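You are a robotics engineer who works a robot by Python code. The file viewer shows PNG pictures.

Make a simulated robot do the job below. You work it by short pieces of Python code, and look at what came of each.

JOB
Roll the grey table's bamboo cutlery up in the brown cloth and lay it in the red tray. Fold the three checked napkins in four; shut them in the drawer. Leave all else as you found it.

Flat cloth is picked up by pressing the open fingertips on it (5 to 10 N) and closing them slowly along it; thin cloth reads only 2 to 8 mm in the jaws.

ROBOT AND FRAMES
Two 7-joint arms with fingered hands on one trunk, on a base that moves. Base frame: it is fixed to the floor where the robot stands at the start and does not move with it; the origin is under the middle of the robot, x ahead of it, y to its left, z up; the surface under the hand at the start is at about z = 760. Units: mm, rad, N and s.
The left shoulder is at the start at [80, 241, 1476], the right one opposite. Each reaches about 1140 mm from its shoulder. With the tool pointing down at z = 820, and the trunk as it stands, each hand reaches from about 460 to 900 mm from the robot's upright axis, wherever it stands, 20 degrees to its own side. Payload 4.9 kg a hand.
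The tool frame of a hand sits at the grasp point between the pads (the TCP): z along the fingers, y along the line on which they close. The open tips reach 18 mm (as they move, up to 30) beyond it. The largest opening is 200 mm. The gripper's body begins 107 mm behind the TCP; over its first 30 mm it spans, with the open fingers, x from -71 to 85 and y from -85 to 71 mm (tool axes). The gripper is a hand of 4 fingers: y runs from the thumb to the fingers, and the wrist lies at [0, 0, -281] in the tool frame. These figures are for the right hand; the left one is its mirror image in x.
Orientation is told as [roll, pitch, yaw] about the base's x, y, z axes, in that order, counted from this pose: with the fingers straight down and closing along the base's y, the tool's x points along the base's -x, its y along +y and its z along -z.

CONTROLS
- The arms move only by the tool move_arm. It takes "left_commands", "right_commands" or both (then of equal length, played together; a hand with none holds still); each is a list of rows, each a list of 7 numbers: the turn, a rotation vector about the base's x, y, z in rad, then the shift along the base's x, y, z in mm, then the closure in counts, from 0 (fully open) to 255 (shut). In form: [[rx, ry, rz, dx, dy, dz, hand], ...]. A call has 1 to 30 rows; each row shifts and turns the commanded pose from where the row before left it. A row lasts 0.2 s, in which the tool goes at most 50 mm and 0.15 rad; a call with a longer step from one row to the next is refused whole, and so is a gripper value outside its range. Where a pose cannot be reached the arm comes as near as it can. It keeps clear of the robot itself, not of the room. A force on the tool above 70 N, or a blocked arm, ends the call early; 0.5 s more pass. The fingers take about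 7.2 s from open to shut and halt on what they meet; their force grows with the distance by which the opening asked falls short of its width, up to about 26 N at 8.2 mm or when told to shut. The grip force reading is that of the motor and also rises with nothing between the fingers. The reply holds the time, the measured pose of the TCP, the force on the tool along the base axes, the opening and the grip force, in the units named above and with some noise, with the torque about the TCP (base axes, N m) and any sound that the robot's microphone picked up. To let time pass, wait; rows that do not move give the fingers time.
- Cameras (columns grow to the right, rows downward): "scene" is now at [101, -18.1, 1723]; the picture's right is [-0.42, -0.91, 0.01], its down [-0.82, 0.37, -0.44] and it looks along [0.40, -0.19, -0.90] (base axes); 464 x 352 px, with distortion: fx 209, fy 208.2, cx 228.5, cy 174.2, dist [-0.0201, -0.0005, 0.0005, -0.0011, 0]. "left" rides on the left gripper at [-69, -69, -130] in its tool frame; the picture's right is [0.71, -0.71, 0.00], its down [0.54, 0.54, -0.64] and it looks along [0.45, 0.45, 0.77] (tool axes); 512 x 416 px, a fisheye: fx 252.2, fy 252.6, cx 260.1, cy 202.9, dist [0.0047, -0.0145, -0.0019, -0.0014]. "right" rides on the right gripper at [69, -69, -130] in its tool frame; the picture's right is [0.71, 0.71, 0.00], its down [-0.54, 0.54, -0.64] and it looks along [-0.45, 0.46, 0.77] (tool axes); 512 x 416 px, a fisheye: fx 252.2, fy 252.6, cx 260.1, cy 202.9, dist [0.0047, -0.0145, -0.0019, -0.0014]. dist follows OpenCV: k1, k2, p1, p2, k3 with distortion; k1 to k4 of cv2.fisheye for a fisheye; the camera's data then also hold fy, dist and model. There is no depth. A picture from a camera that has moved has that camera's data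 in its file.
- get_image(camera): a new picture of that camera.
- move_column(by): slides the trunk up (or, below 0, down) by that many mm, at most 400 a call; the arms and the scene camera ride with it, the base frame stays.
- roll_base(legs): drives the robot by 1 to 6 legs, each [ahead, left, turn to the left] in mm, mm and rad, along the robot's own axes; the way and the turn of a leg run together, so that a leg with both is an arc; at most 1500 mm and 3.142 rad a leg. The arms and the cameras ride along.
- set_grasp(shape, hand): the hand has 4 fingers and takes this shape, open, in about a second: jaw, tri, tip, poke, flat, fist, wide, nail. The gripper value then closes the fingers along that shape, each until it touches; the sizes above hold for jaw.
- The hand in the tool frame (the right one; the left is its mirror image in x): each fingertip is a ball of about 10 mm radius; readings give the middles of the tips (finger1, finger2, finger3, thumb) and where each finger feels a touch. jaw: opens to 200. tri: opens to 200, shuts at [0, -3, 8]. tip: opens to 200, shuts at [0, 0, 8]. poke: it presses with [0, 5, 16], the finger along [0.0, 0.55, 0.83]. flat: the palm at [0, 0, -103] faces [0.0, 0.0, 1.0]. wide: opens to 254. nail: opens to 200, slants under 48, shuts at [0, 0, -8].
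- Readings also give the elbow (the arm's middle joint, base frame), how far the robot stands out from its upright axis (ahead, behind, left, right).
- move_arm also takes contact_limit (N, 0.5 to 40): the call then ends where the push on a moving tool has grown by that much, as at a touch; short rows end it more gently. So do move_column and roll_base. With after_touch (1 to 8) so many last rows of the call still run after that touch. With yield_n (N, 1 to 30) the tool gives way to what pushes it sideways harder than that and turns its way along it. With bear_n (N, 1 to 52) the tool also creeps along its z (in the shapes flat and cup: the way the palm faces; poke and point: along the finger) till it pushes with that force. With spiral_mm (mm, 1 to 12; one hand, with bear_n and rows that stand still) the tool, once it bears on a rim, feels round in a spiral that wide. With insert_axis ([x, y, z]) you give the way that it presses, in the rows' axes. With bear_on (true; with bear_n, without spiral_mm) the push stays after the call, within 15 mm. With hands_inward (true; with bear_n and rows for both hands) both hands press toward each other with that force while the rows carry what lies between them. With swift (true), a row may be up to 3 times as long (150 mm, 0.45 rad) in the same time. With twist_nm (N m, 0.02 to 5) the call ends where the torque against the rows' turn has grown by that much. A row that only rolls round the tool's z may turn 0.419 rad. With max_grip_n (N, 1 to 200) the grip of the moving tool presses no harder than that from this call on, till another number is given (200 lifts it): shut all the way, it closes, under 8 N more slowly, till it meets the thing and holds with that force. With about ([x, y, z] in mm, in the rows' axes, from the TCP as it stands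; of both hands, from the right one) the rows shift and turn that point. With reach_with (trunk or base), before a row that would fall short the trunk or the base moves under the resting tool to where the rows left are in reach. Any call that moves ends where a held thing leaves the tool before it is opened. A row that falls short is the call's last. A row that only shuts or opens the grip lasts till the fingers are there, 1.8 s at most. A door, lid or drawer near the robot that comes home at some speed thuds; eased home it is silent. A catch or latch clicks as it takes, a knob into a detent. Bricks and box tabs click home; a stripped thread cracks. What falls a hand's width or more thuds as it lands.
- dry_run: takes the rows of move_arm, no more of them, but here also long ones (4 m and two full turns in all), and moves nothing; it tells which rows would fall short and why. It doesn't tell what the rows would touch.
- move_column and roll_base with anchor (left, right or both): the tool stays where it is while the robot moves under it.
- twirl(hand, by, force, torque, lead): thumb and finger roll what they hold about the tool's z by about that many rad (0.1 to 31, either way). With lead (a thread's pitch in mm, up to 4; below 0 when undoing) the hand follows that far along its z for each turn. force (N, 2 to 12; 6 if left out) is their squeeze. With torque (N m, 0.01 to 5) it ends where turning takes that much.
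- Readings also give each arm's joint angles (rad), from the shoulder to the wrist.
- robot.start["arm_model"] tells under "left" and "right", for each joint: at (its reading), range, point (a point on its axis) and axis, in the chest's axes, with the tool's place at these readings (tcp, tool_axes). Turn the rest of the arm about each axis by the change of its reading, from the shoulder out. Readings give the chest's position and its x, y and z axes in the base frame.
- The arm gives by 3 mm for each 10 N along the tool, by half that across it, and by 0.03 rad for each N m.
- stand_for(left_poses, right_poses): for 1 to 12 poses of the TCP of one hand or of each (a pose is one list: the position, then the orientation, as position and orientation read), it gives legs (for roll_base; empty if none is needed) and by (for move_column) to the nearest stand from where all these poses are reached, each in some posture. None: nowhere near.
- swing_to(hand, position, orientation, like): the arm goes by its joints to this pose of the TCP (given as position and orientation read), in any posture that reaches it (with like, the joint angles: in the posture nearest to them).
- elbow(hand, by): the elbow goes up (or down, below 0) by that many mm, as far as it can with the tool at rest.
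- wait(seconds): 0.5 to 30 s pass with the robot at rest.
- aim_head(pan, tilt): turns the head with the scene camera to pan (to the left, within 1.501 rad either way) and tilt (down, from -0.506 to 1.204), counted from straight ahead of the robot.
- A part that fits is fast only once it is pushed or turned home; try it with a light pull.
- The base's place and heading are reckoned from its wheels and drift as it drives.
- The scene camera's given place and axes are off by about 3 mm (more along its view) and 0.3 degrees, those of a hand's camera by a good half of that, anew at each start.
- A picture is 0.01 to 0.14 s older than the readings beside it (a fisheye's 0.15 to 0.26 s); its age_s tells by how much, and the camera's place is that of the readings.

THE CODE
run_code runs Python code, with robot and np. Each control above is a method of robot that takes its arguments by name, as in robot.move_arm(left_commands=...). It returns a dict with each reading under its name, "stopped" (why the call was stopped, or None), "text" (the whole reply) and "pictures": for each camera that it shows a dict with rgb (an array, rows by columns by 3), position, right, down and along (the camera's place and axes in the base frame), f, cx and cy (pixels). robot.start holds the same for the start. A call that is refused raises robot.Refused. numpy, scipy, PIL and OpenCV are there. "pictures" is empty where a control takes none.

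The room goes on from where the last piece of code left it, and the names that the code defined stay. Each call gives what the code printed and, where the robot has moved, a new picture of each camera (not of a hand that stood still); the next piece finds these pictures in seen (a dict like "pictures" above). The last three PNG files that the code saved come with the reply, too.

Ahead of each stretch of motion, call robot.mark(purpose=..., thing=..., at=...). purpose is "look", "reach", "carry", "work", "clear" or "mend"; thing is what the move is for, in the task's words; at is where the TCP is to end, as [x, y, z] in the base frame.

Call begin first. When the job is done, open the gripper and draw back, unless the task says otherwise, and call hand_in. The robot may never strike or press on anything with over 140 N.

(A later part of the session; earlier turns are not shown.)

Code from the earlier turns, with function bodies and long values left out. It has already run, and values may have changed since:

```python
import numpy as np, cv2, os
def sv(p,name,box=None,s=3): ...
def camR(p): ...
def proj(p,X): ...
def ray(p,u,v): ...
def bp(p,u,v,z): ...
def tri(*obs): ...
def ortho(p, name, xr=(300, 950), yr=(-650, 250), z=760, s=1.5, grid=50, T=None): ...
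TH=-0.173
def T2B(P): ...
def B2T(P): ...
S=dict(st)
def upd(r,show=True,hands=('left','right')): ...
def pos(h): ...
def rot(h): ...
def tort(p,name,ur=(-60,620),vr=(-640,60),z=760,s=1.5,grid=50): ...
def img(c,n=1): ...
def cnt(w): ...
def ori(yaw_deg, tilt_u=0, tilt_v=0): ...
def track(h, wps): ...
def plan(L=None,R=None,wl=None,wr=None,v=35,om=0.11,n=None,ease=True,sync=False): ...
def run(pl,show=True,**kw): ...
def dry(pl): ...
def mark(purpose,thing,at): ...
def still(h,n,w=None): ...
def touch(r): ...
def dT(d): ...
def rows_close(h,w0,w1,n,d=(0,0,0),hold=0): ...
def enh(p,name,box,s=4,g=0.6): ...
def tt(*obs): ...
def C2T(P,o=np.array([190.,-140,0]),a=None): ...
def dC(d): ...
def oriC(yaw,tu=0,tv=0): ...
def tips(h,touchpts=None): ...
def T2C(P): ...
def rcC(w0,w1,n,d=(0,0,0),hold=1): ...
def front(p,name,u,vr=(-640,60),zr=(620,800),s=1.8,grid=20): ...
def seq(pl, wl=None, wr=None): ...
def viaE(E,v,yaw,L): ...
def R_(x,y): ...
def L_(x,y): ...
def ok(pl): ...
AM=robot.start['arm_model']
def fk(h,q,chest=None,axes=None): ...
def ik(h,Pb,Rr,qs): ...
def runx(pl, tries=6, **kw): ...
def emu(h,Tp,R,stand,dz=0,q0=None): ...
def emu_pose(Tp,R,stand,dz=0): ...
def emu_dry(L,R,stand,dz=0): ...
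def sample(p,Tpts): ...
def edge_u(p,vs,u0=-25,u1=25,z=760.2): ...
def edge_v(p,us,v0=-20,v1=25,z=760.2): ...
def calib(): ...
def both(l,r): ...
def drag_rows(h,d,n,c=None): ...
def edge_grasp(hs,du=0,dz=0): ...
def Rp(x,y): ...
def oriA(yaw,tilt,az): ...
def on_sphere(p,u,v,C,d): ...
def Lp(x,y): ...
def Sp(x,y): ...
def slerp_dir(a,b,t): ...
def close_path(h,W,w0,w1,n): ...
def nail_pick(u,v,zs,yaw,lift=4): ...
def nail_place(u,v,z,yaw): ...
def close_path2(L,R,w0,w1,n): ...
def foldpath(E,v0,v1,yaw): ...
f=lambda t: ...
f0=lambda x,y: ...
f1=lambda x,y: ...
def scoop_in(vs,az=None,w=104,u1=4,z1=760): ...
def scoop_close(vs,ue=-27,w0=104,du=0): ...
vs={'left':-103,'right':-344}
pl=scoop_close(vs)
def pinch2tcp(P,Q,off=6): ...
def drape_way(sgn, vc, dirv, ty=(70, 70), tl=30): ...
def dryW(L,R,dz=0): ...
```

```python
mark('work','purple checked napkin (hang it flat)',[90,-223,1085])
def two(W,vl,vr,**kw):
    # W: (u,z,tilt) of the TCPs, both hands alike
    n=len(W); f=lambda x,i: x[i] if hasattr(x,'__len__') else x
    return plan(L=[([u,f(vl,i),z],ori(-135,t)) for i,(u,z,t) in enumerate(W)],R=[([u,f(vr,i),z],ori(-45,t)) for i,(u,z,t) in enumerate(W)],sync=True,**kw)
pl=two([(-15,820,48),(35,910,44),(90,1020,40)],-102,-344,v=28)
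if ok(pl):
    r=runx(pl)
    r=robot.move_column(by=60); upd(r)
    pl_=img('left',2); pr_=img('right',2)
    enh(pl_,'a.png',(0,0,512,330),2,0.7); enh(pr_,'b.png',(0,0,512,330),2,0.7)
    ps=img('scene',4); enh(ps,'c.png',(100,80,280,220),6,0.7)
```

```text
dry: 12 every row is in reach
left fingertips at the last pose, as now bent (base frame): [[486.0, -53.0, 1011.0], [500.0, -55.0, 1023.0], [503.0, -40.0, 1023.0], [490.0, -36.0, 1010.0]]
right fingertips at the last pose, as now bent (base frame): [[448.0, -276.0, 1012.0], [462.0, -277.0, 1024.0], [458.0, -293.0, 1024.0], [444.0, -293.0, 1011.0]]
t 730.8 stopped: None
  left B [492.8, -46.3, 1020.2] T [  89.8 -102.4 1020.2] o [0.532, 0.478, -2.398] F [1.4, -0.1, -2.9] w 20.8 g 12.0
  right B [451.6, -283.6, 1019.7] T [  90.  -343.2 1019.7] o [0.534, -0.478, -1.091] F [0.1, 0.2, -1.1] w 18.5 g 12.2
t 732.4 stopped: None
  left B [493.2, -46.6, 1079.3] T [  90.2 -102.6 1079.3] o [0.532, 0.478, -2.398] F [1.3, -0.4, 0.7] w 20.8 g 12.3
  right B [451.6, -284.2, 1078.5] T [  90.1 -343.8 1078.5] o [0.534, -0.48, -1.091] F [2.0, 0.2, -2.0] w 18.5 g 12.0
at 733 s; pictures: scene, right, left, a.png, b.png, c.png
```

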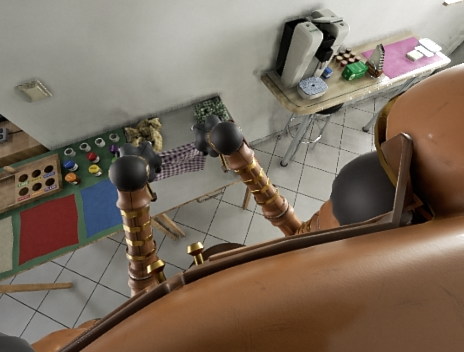

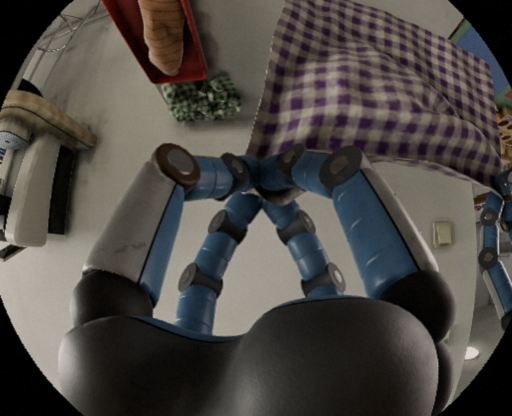

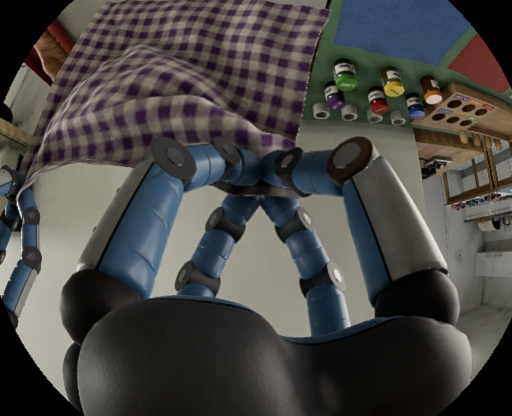

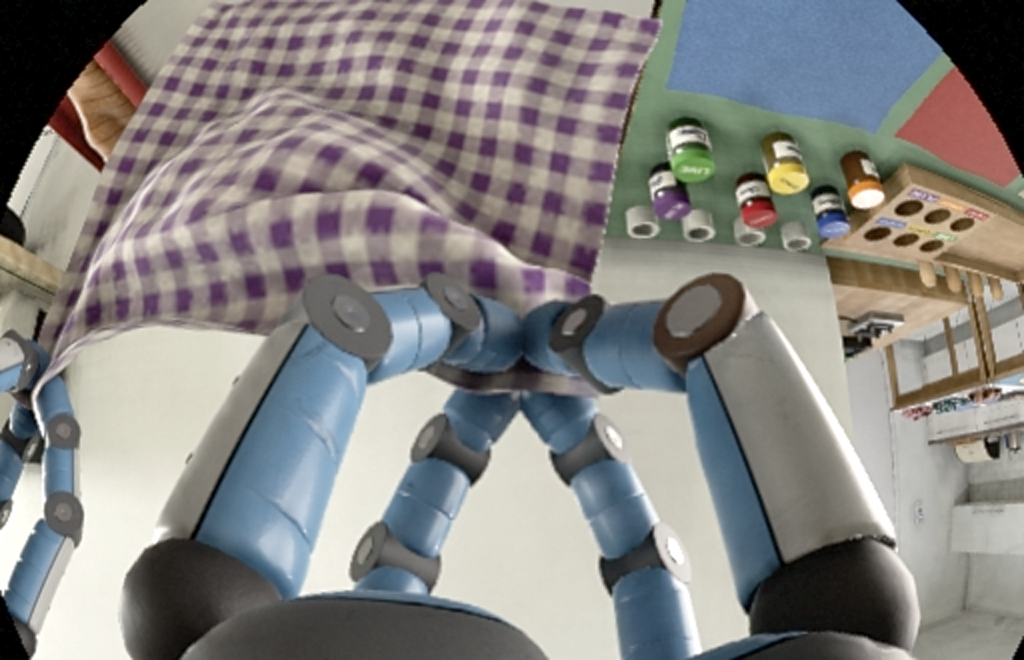

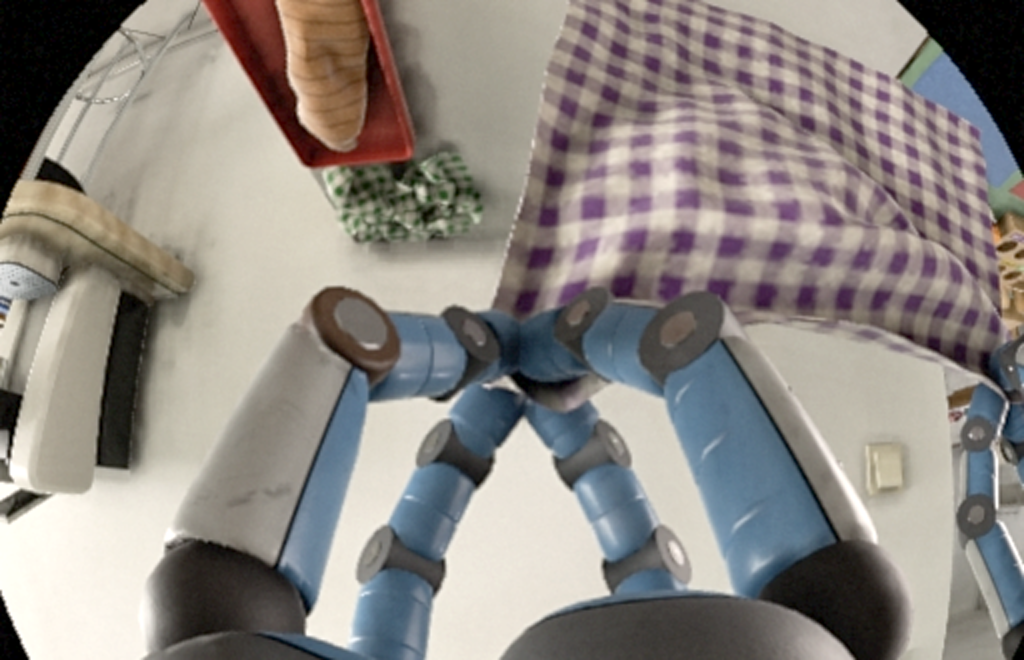

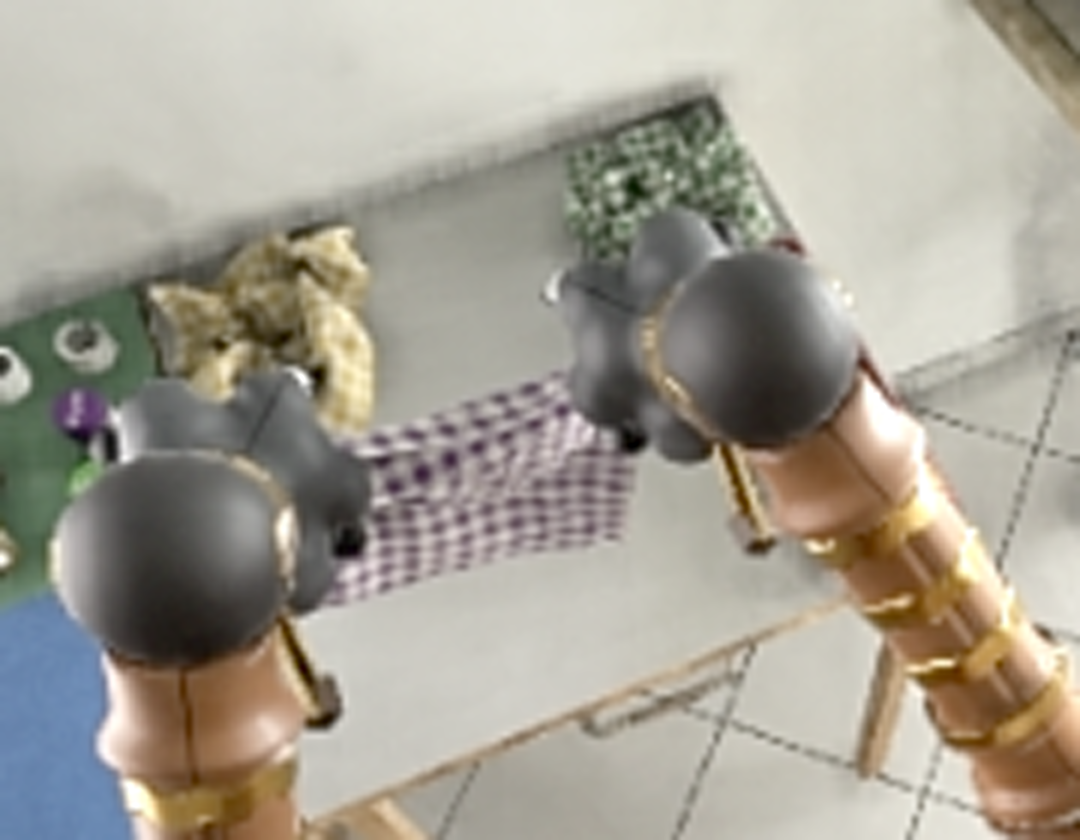

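```python
print('left bottom',tt((pl_,330,9.5),(pr_,490,64)))
print('right bottom',tt((ps,204.2,170),(pl_,108,0)))
print(B2T(bp(ps,204.2,170,790)))
tort(ps,'a.png',(0,300),(-420,-40),790,2.5,20)
```

```text
left bottom (array([ 90.4, -30.8, 892.5]), array([0.8, 0.8]))
right bottom (array([  99.6, -309.4,  805.1]), array([4., 4.]))
[ 111.84444873 -311.09820088  790.        ]
at 733 s; pictures: a.png
```

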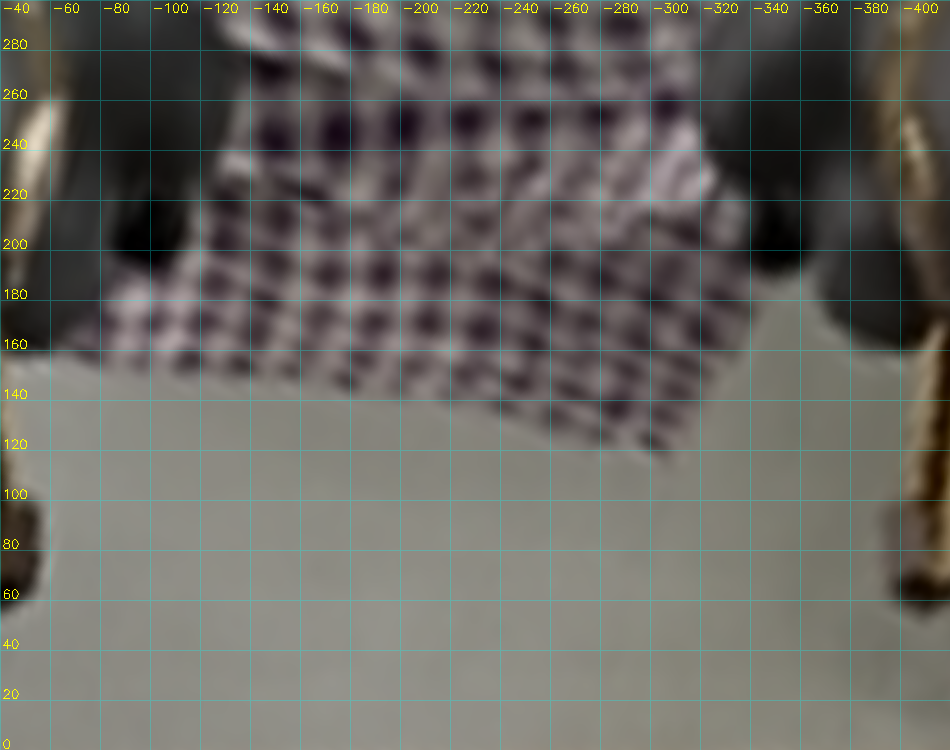

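```python
mark('mend','purple checked napkin (lay its free edge over the table edge)',[190,-225,790])
WL=[([30,-108,1010],ori(-135,43)),([-22,-111,965],ori(-135,45)),([-22,-111,918],ori(-135,45))]
WR=[([30,-341,1078],ori(-45,43)),([-22,-340,1047],ori(-45,45)),([-22,-340,1000],ori(-45,45))]
pl=plan(L=WL,R=WR,v=22,sync=True)
if ok(pl):
    r=runx(pl)
    pl_=img('left',2); pr_=img('right',2)
    enh(pl_,'a.png',(0,0,512,330),2,0.7); enh(pr_,'b.png',(0,0,512,330),2,0.7)
    ps=img('scene',4); enh(ps,'c.png',(100,110,280,250),6,0.7)
```

```text
dry: 12 right hand would fall short: row 5, 6, 7, 8 (row 5: joint 4 at its end (1 is at the shoulder); short by 14.0 mm and 0.017 rad; another posture of the arm reaches the last pose; with reach_with the robot looks for a place from which the rows are in reach)
left fingertips at the last pose, as now bent (base frame): [[374.0, -42.0, 909.0], [388.0, -44.0, 922.0], [391.0, -29.0, 923.0], [379.0, -25.0, 908.0]]
right fingertips at the last pose, as now bent (base frame): [[339.0, -255.0, 992.0], [352.0, -256.0, 1005.0], [348.0, -270.0, 1005.0], [337.0, -269.0, 991.0]]
at 733 s; pictures: scene
```

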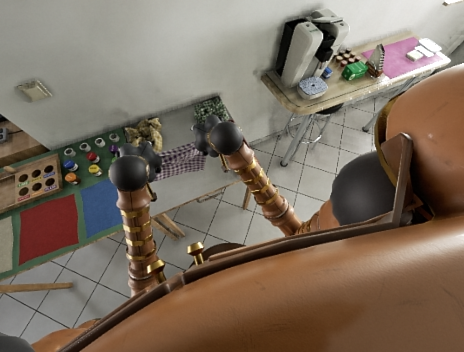

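```python
WL=[([45,-108,1000],ori(-135,43)),([-5,-111,962],ori(-135,45)),([-21,-111,944],ori(-135,45)),([-22,-111,918],ori(-135,45))]
for tl in (45,50,40,35):
    WR=[([45,-341,1066],ori(-45,(40+tl)/2)),([-5,-340,1042],ori(-45,tl)),([-21,-340,1026],ori(-45,tl)),([-22,-340,1000],ori(-45,tl))]
    pl=plan(L=WL,R=WR,v=22,sync=True)
    if ok(pl):
        r=runx(pl)
        pl_=img('left',2); pr_=img('right',2)
        enh(pl_,'a.png',(0,0,512,330),2,0.7); enh(pr_,'b.png',(0,0,512,330),2,0.7)
        ps=img('scene',4); enh(ps,'c.png',(100,110,280,250),6,0.7)
        break
```

```text
dry: 12 right hand would fall short: row 7, 8, 9 (row 7: joint 4 at its end (1 is at the shoulder); short by 18.0 mm and 0.017 rad; another posture of the arm reaches the last pose; with reach_with the robot looks for a place from which the rows are in reach)
left fingertips at the last pose, as now bent (base frame): [[374.0, -42.0, 909.0], [388.0, -44.0, 922.0], [391.0, -29.0, 923.0], [379.0, -25.0, 908.0]]
right fingertips at the last pose, as now bent (base frame): [[339.0, -255.0, 992.0], [352.0, -256.0, 1005.0], [349.0, -270.0, 1005.0], [338.0, -269.0, 991.0]]
dry: 12 right hand would fall short: row 7, 8, 9 (row 7: joint 4 at its end (1 is at the shoulder); short by 19.0 mm and 0.035 rad; another posture of the arm reaches the last pose; with reach_with the robot looks for a place from which the rows are in reach)
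left fingertips at the last pose, as now bent (base frame): [[374.0, -42.0, 909.0], [388.0, -44.0, 922.0], [391.0, -29.0, 923.0], [379.0, -25.0, 908.0]]
right fingertips at the last pose, as now bent (base frame): [[340.0, -255.0, 992.0], [352.0, -256.0, 1006.0], [348.0, -270.0, 1006.0], [338.0, -269.0, 991.0]]
dry: 12 right hand would fall short: row 7, 8, 9 (row 7: joint 4 at its end (1 is at the shoulder); short by 14.0 mm and 0.0 rad; another posture of the arm reaches the last pose; with reach_with the robot looks for a place from which the rows are in reach)
left fingertips at the last pose, as now bent (base frame): [[374.0, -42.0, 909.0], [388.0, -44.0, 922.0], [391.0, -29.0, 923.0], [379.0, -25.0, 908.0]]
right fingertips at the last pose, as now bent (base frame): [[339.0, -255.0, 992.0], [353.0, -256.0, 1004.0], [349.0, -270.0, 1004.0], [337.0, -269.0, 992.0]]
dry: 12 right hand would fall short: row 7, 8, 9 (row 7: joint 4 at its end (1 is at the shoulder); short by 5.0 mm and 0.0 rad; another posture of the arm reaches the last pose; with reach_with the robot looks for a place from which the rows are in reach)
left fingertips at the last pose, as now bent (base frame): [[374.0, -42.0, 909.0], [388.0, -44.0, 922.0], [391.0, -29.0, 923.0], [379.0, -25.0, 908.0]]
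right fingertips at the last pose, as now bent (base frame): [[338.0, -255.0, 993.0], [353.0, -256.0, 1003.0], [349.0, -270.0, 1004.0], [336.0, -269.0, 992.0]]
at 733 s; pictures: scene
```

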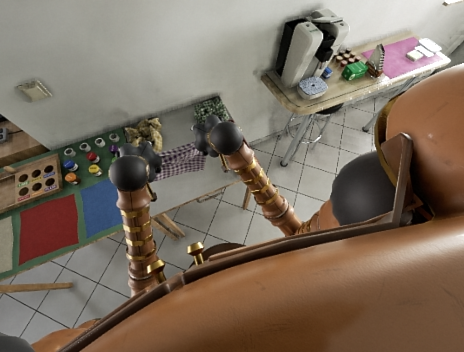

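```python
for tl,az,ub in ((31,0,-19),(28,0,-19),(40,25,-19),(33,0,-12)):
    Q=lambda t,a: oriA(-45-a,t,a)
    WL=[([45,-108,1000],ori(-135,41)),([-3,-111,962],ori(-135,42)),([ub,-111,944],ori(-135,42)),([ub-1,-111,918],ori(-135,42))]
    WR=[([45,-341,1066],Q((40+tl)/2,az/2)),([-3,-340,1042],Q(tl,az)),([ub,-340,1026],Q(tl,az)),([ub-1,-340,1000],Q(tl,az))]
    pl=plan(L=WL,R=WR,v=22,sync=True)
    if ok(pl):
        print('use',tl,az,ub)
        r=runx(pl)
        pl_=img('left',2); pr_=img('right',2)
        enh(pl_,'a.png',(0,0,512,330),2,0.7); enh(pr_,'b.png',(0,0,512,330),2,0.7)
        ps=img('scene',4); enh(ps,'c.png',(100,110,280,250),6,0.7)
        break
```

```text
dry: 12 right hand would fall short: row 8, 9 (row 8: joint 4 at its end (1 is at the shoulder); short by 7.0 mm and 0.0 rad; another posture of the arm reaches the last pose; with reach_with the robot looks for a place from which the rows are in reach)
left fingertips at the last pose, as now bent (base frame): [[376.0, -43.0, 909.0], [391.0, -44.0, 921.0], [393.0, -30.0, 922.0], [381.0, -25.0, 908.0]]
right fingertips at the last pose, as now bent (base frame): [[339.0, -255.0, 993.0], [355.0, -256.0, 1002.0], [351.0, -271.0, 1003.0], [337.0, -269.0, 992.0]]
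dry: 12 every row is in reach
left fingertips at the last pose, as now bent (base frame): [[376.0, -43.0, 909.0], [391.0, -44.0, 921.0], [393.0, -30.0, 922.0], [381.0, -25.0, 908.0]]
right fingertips at the last pose, as now bent (base frame): [[339.0, -255.0, 993.0], [355.0, -256.0, 1002.0], [351.0, -271.0, 1002.0], [337.0, -269.0, 992.0]]
use 28 0 -19
t 736.2 stopped: None
  left B [383.6, -35.2, 918.6] T [ -19.7 -110.2  918.6] o [0.564, 0.487, -2.382] F [0.9, -2.2, -1.6] w 20.8 g 12.0
  right B [343.6, -261.2, 1000.9] T [ -20.2 -339.8 1000.9] o [0.358, -0.332, -1.021] F [0.9, -2.5, -1.0] w 18.5 g 12.0
at 736 s; pictures: scene, right, left, a.png, b.png, c.png
```

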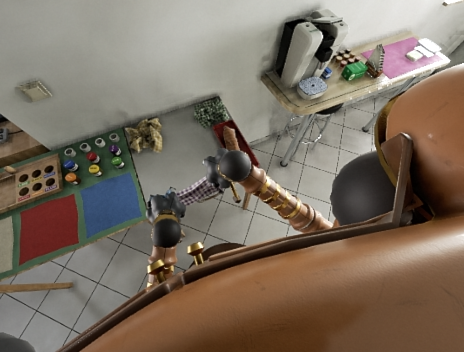

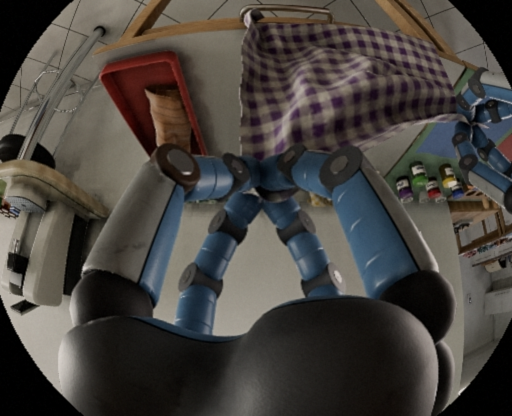

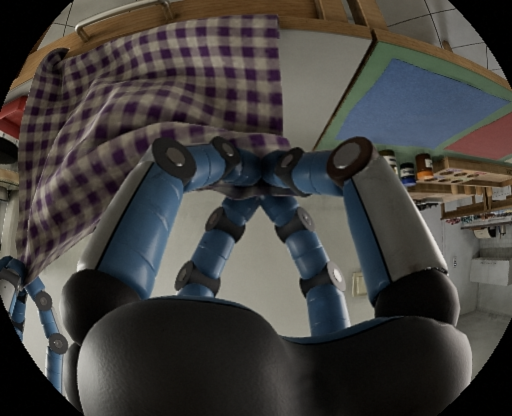

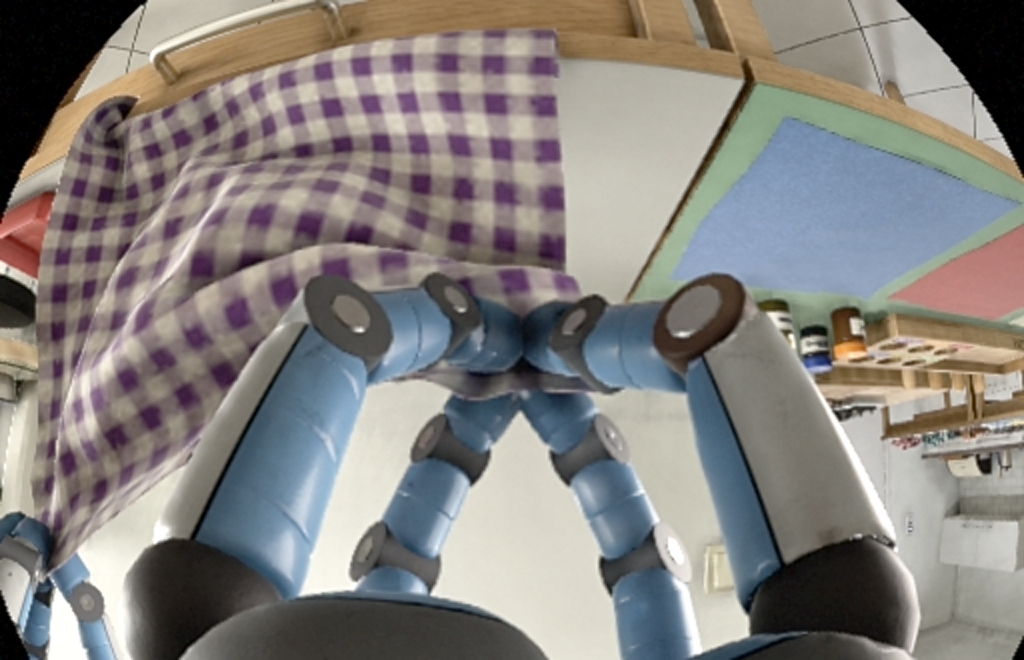

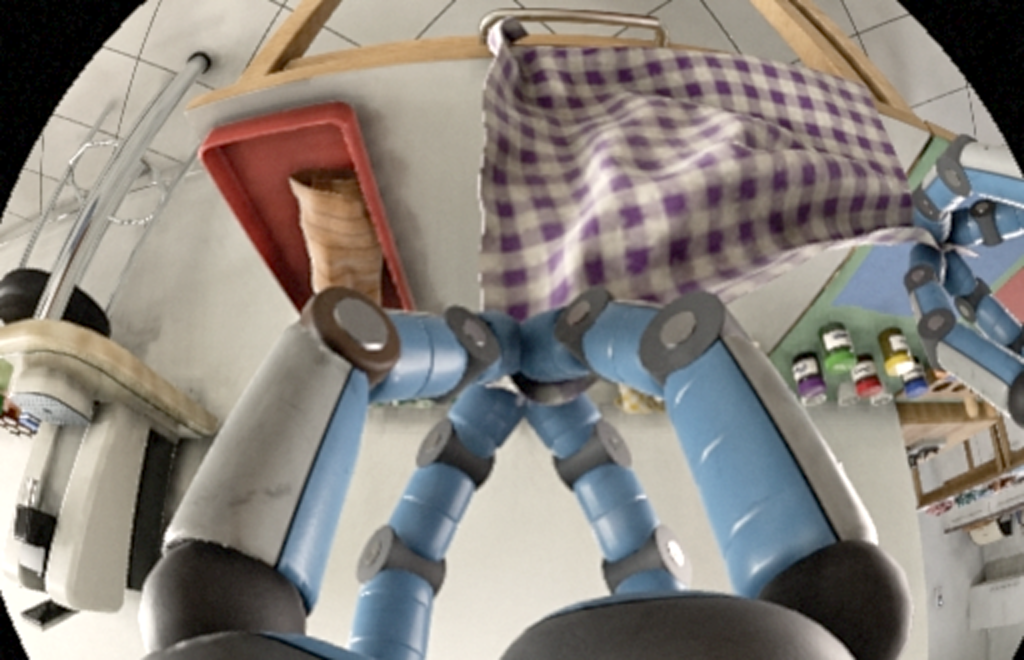

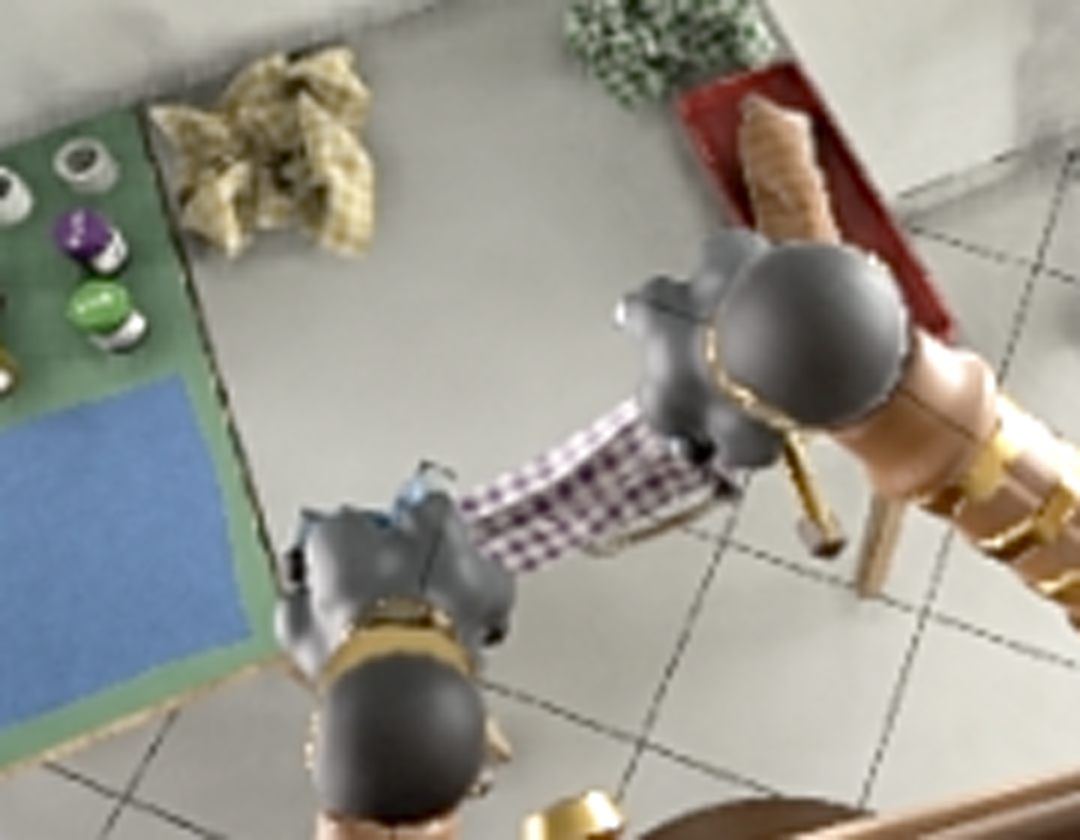

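```python
pl_=img('left',6); pr_=img('right',6)
enh(pl_,'a.png',(15,25,135,115),8,0.7); enh(pr_,'b.png',(215,0,335,90),8,0.7)
print(tt((pl_,278,15),(pr_,433,44)))
```

```text
(array([-28.5, -94.9, 768.3]), array([2.6, 2.6]))
at 736 s; pictures: a.png, b.png
```

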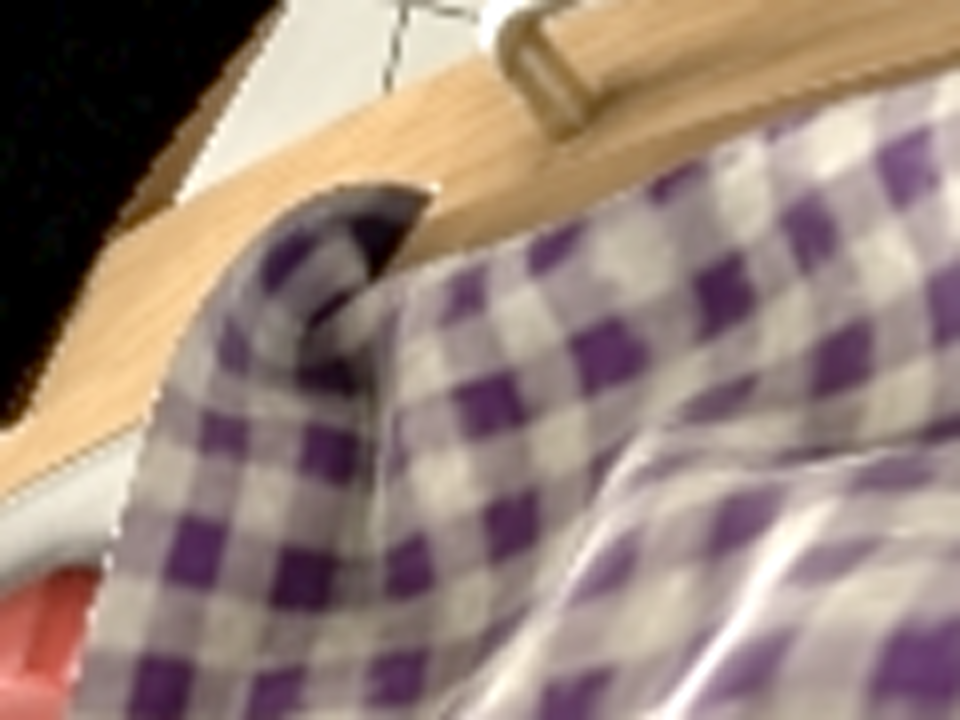

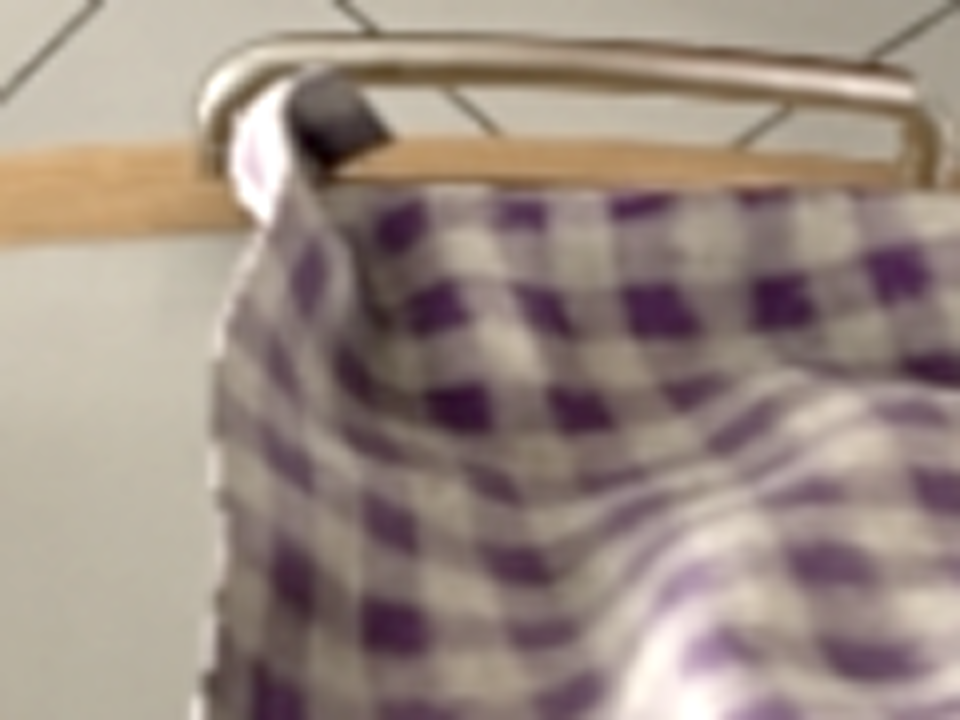

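```python
WL=[([30,-111,898],ori(-135,32)),([110,-110,850],ori(-135,15)),([175,-108,803],ori(-135,2)),([205,-108,790],ori(-135,-4))]
WR=[([50,-341,972],ori(-45,26)),([160,-343,895],ori(-45,14)),([255,-346,812],ori(-45,2)),([290,-347,790],ori(-45,-4))]
pl=plan(L=WL,R=WR,v=24,sync=True)
if ok(pl):
    r=runx(pl)
    pl_=img('left',2); pr_=img('right',2)
    ps=img('scene',6); tort(ps,'a.png',(-60,360),(-440,-20),762,2.3,20)
    tort(pl_,'b.png',(-60,360),(-440,-20),762,2.3,20)
    tort(pr_,'c.png',(-60,360),(-440,-20),762,2.3,20)
```

```text
dry: 18 every row is in reach
left fingertips at the last pose, as now bent (base frame): [[593.0, -78.0, 788.0], [611.0, -81.0, 786.0], [615.0, -66.0, 787.0], [596.0, -61.0, 786.0]]
right fingertips at the last pose, as now bent (base frame): [[641.0, -314.0, 786.0], [658.0, -317.0, 785.0], [655.0, -331.0, 786.0], [637.0, -329.0, 786.0]]
t 740.5 stopped: None
  left B [604.5, -72.6, 790.4] T [ 204.3 -109.1  790.4] o [-0.044, -0.049, -2.527] F [0.5, -4.6, 2.1] w 20.5 g 12.1
  right B [648.3, -322.2, 789.3] T [ 290.4 -347.4  789.3] o [-0.045, 0.049, -0.962] F [0.2, 2.0, -1.3] w 18.2 g 11.7
at 741 s; pictures: scene, right, left, a.png, b.png, c.png
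```

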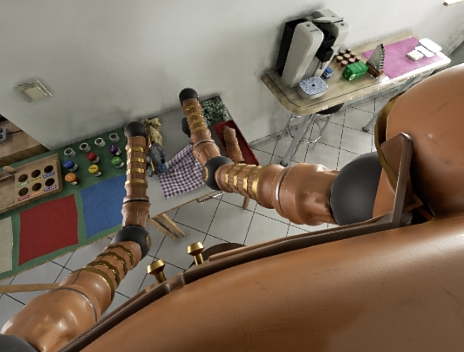

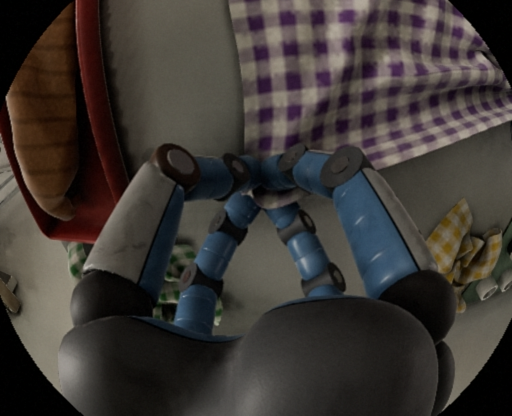

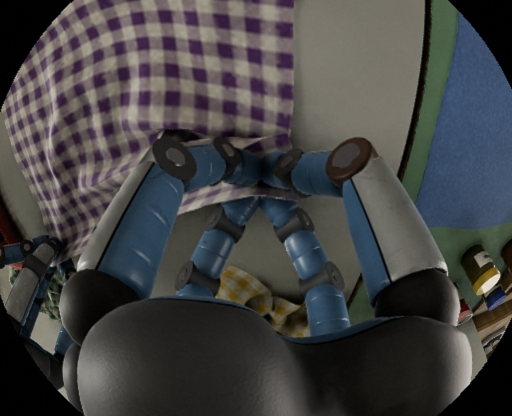

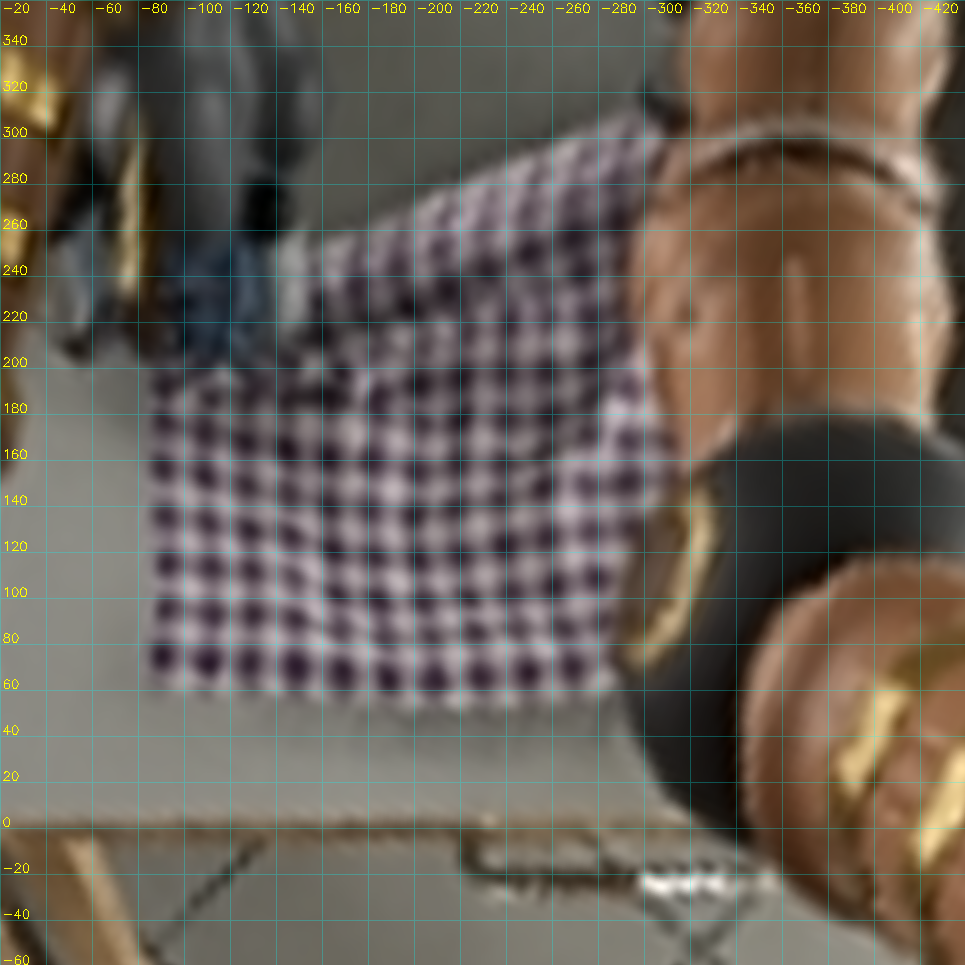

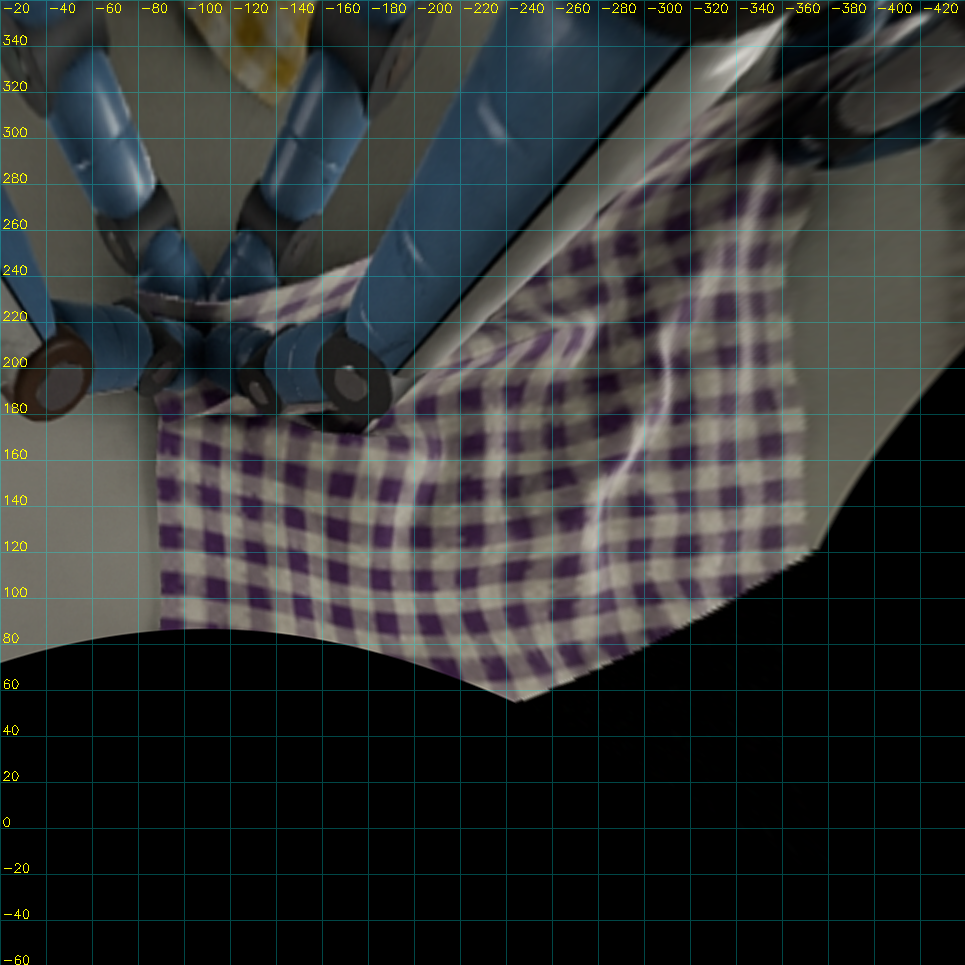

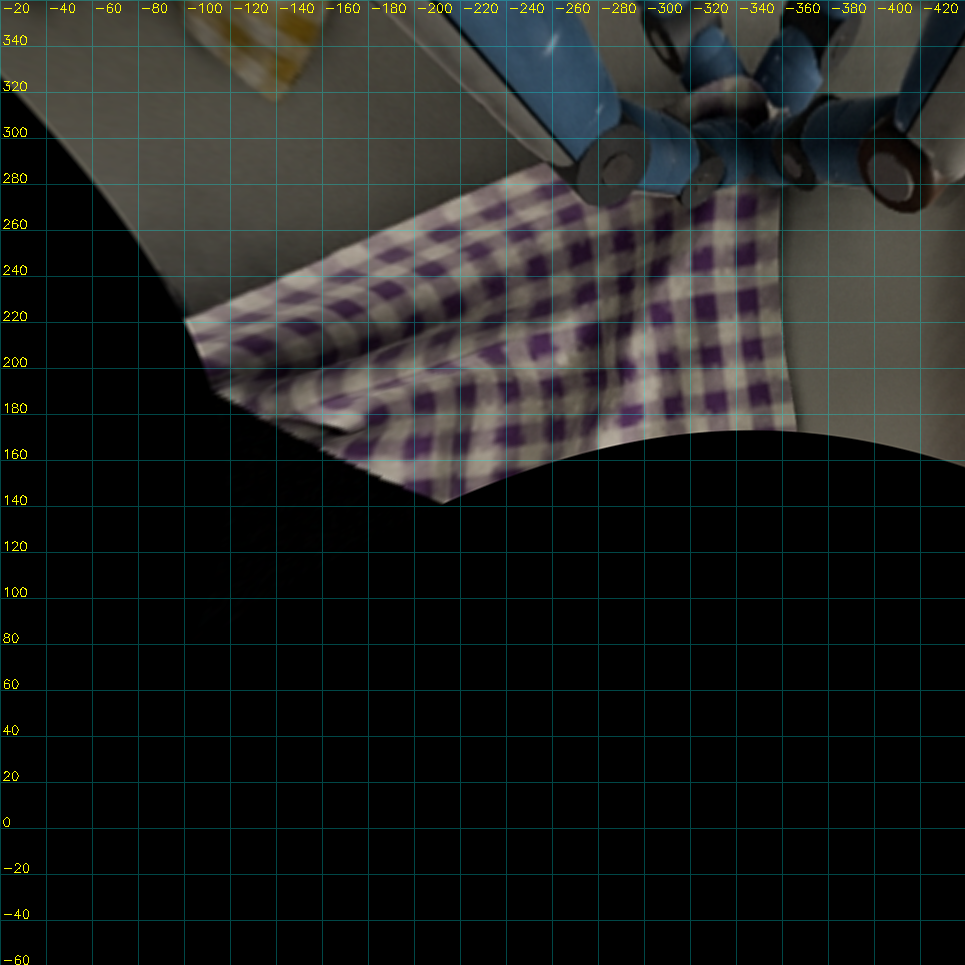

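```python
r=runx(both(rows_close('left',20,50,6,(12,-2,10)),rows_close('right',18,50,6,(12,3,10))))
mark('reach','purple checked napkin (near corners)',[92,-230,783])
pl=plan(L=[([218,-110,830],ori(-135,-2)),([160,-108,850],ori(-135,2)),([105,-106,835],ori(-135,2))],R=[([300,-345,830],ori(-45,-2)),([200,-348,850],ori(-45,2)),([105,-352,835],ori(-45,2))],v=22,sync=True)
for k in pl:
    for i,row in enumerate(pl[k]): row[-1]=cnt(50) if i<3 else cnt(4)
if ok(pl):
    r=runx(pl)
    pl_=img('left',3); pr_=img('right',3)
    ps=img('scene',6); tort(ps,'a.png',(-60,360),(-440,-20),762,2.3,20)
    tort(pl_,'b.png',(-20,200),(-420,-40),762,2.6,20)
    tort(pr_,'c.png',(-20,200),(-420,-40),762,2.6,20)
```

```text
t 742.2 stopped: None
  left B [615.5, -77.0, 799.7] T [ 215.9 -111.5  799.7] o [-0.044, -0.047, -2.527] F [0.1, -1.1, -0.3] w 50.8 g 0.0
  right B [660.6, -321.6, 799.7] T [ 302.4 -344.7  799.7] o [-0.045, 0.049, -0.962] F [-1.3, -0.6, -1.1] w 48.8 g 0.1
dry: 13 every row is in reach
left fingertips at the last pose, as now bent (base frame): [[480.0, -72.0, 827.0], [527.0, -80.0, 828.0], [537.0, -32.0, 829.0], [488.0, -24.0, 827.0]]
right fingertips at the last pose, as now bent (base frame): [[445.0, -266.0, 827.0], [493.0, -275.0, 828.0], [484.0, -323.0, 828.0], [436.0, -315.0, 827.0]]
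t 745.4 stopped: None
  left B [508.2, -52.5, 835.7] T [ 106.  -105.8  835.7] o [0.023, 0.024, -2.534] F [1.9, -0.7, -0.7] w 4.0 g 0.0
  right B [465.0, -295.1, 835.5] T [ 105.2 -352.2  835.5] o [0.021, -0.031, -0.955] F [1.6, -1.3, -1.7] w 3.6 g 0.1
at 745 s; pictures: scene, right, left, a.png, b.png, c.png
```

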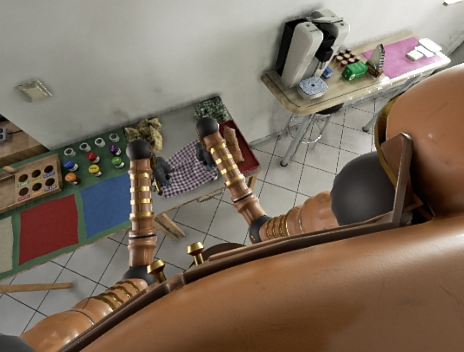

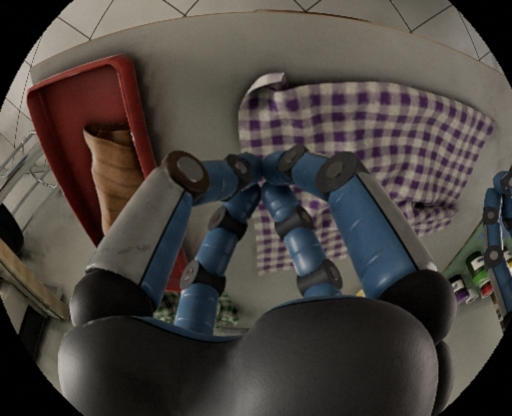

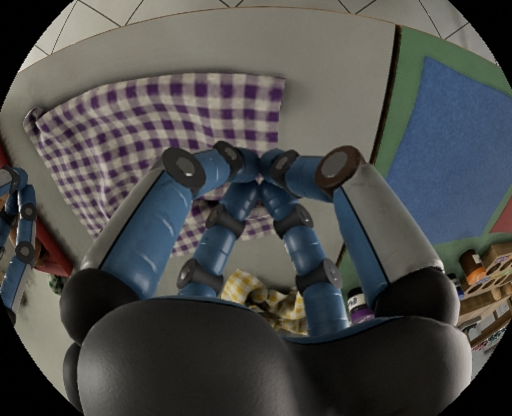

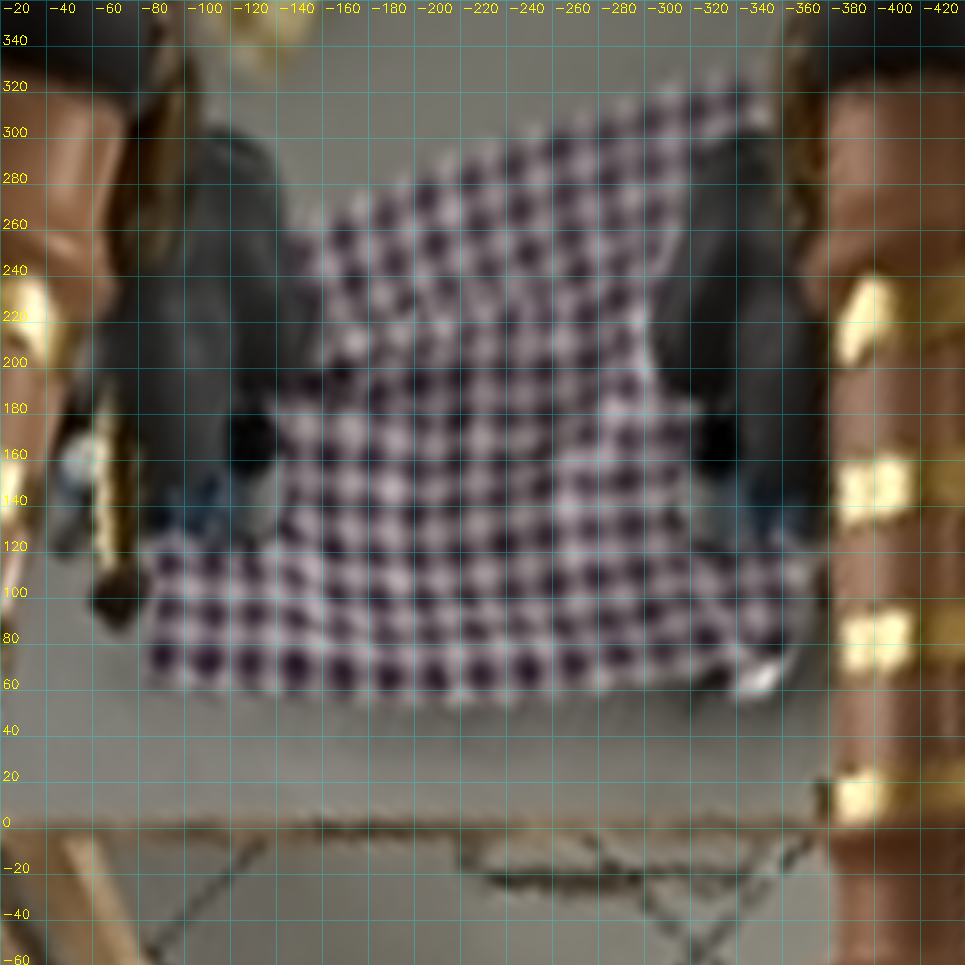

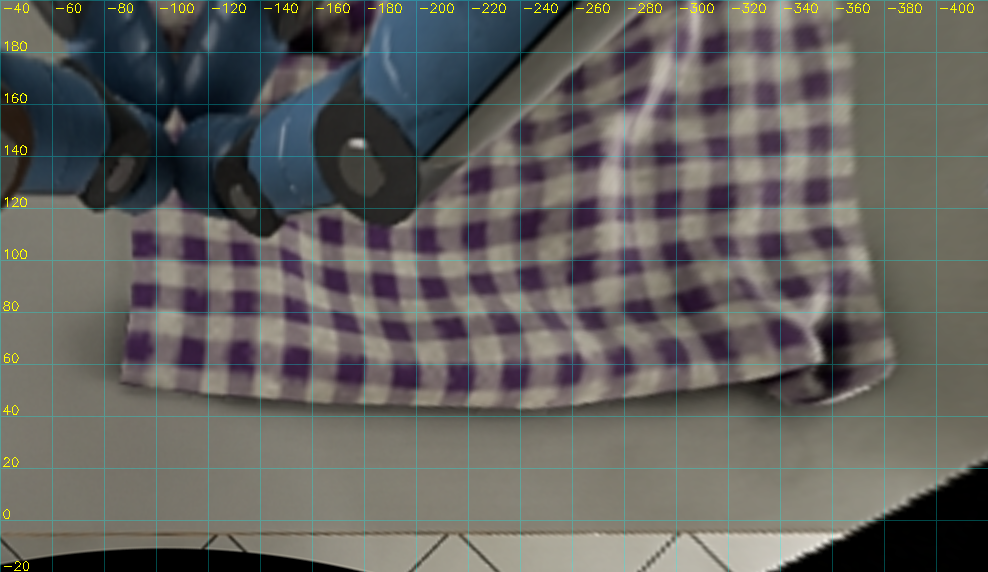

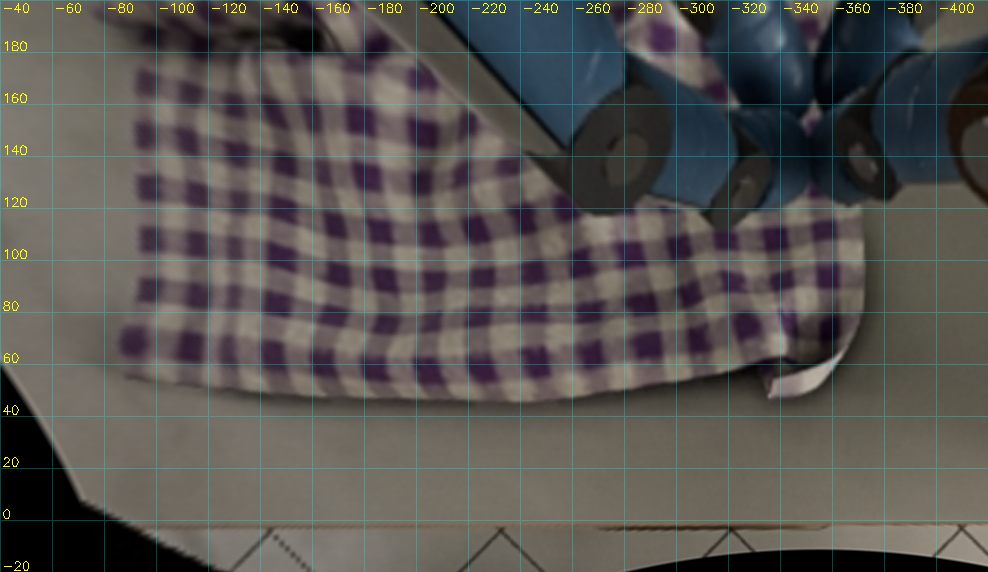

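```python
r=runx(plan(L=[([93,-107,800],ori(-135,1)),([93,-107,784],ori(-135,1))],R=[([98,-352,800],ori(-45,1)),([98,-352,784],ori(-45,1))],v=16,sync=True))
r=runx(both(still('left',2),still('right',2)),bear_n=4)
mark('work','purple checked napkin (draw the corners over the table edge)',[5,-228,781])
pL=B2T(pos('left')); pR=B2T(pos('right'))
pl=plan(L=[([3,-98,pL[2]],None)],R=[([0,-352,pR[2]],None)],v=14,sync=True)
r=runx(pl,bear_n=4)
pl_=img('left',3); pr_=img('right',3)
enh(pl_,'a.png',(100,60,420,240),3.3,0.7); enh(pr_,'b.png',(180,60,420,240),4,0.7)
```

```text
t 747.0 stopped: None
  left B [494.7, -50.7, 783.4] T [  92.4 -106.4  783.4] o [0.012, 0.019, -2.526] F [0.9, 1.2, -2.6] w 4.0 g 0.1
  right B [457.4, -293.1, 783.4] T [  97.4 -351.6  783.4] o [0.012, -0.007, -0.958] F [-0.4, -1.4, -0.2] w 3.6 g 0.2
t 747.8 stopped: None
  left B [494.8, -51.1, 780.7] T [  92.6 -106.8  780.7] o [0.012, 0.019, -2.526] F [0.7, 1.5, 2.0] w 4.3 g 0.0
  right B [456.8, -293.5, 781.3] T [  96.9 -352.1  781.3] o [0.012, -0.007, -0.958] F [-0.2, -1.8, -0.1] w 3.6 g 0.1
t 750.1 stopped: None
  left B [409.2, -27.5, 780.2] T [  4.2 -98.2 780.2] o [0.014, 0.021, -2.526] F [2.0, -1.6, 4.5] w 4.0 g 0.1
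  right B [362.4, -276.3, 779.0] T [   0.9 -351.4  779. ] o [0.014, -0.009, -0.958] F [2.1, -2.0, 3.5] w 5.3 g 5.8
at 753 s; pictures: scene, right, left, a.png, b.png
```

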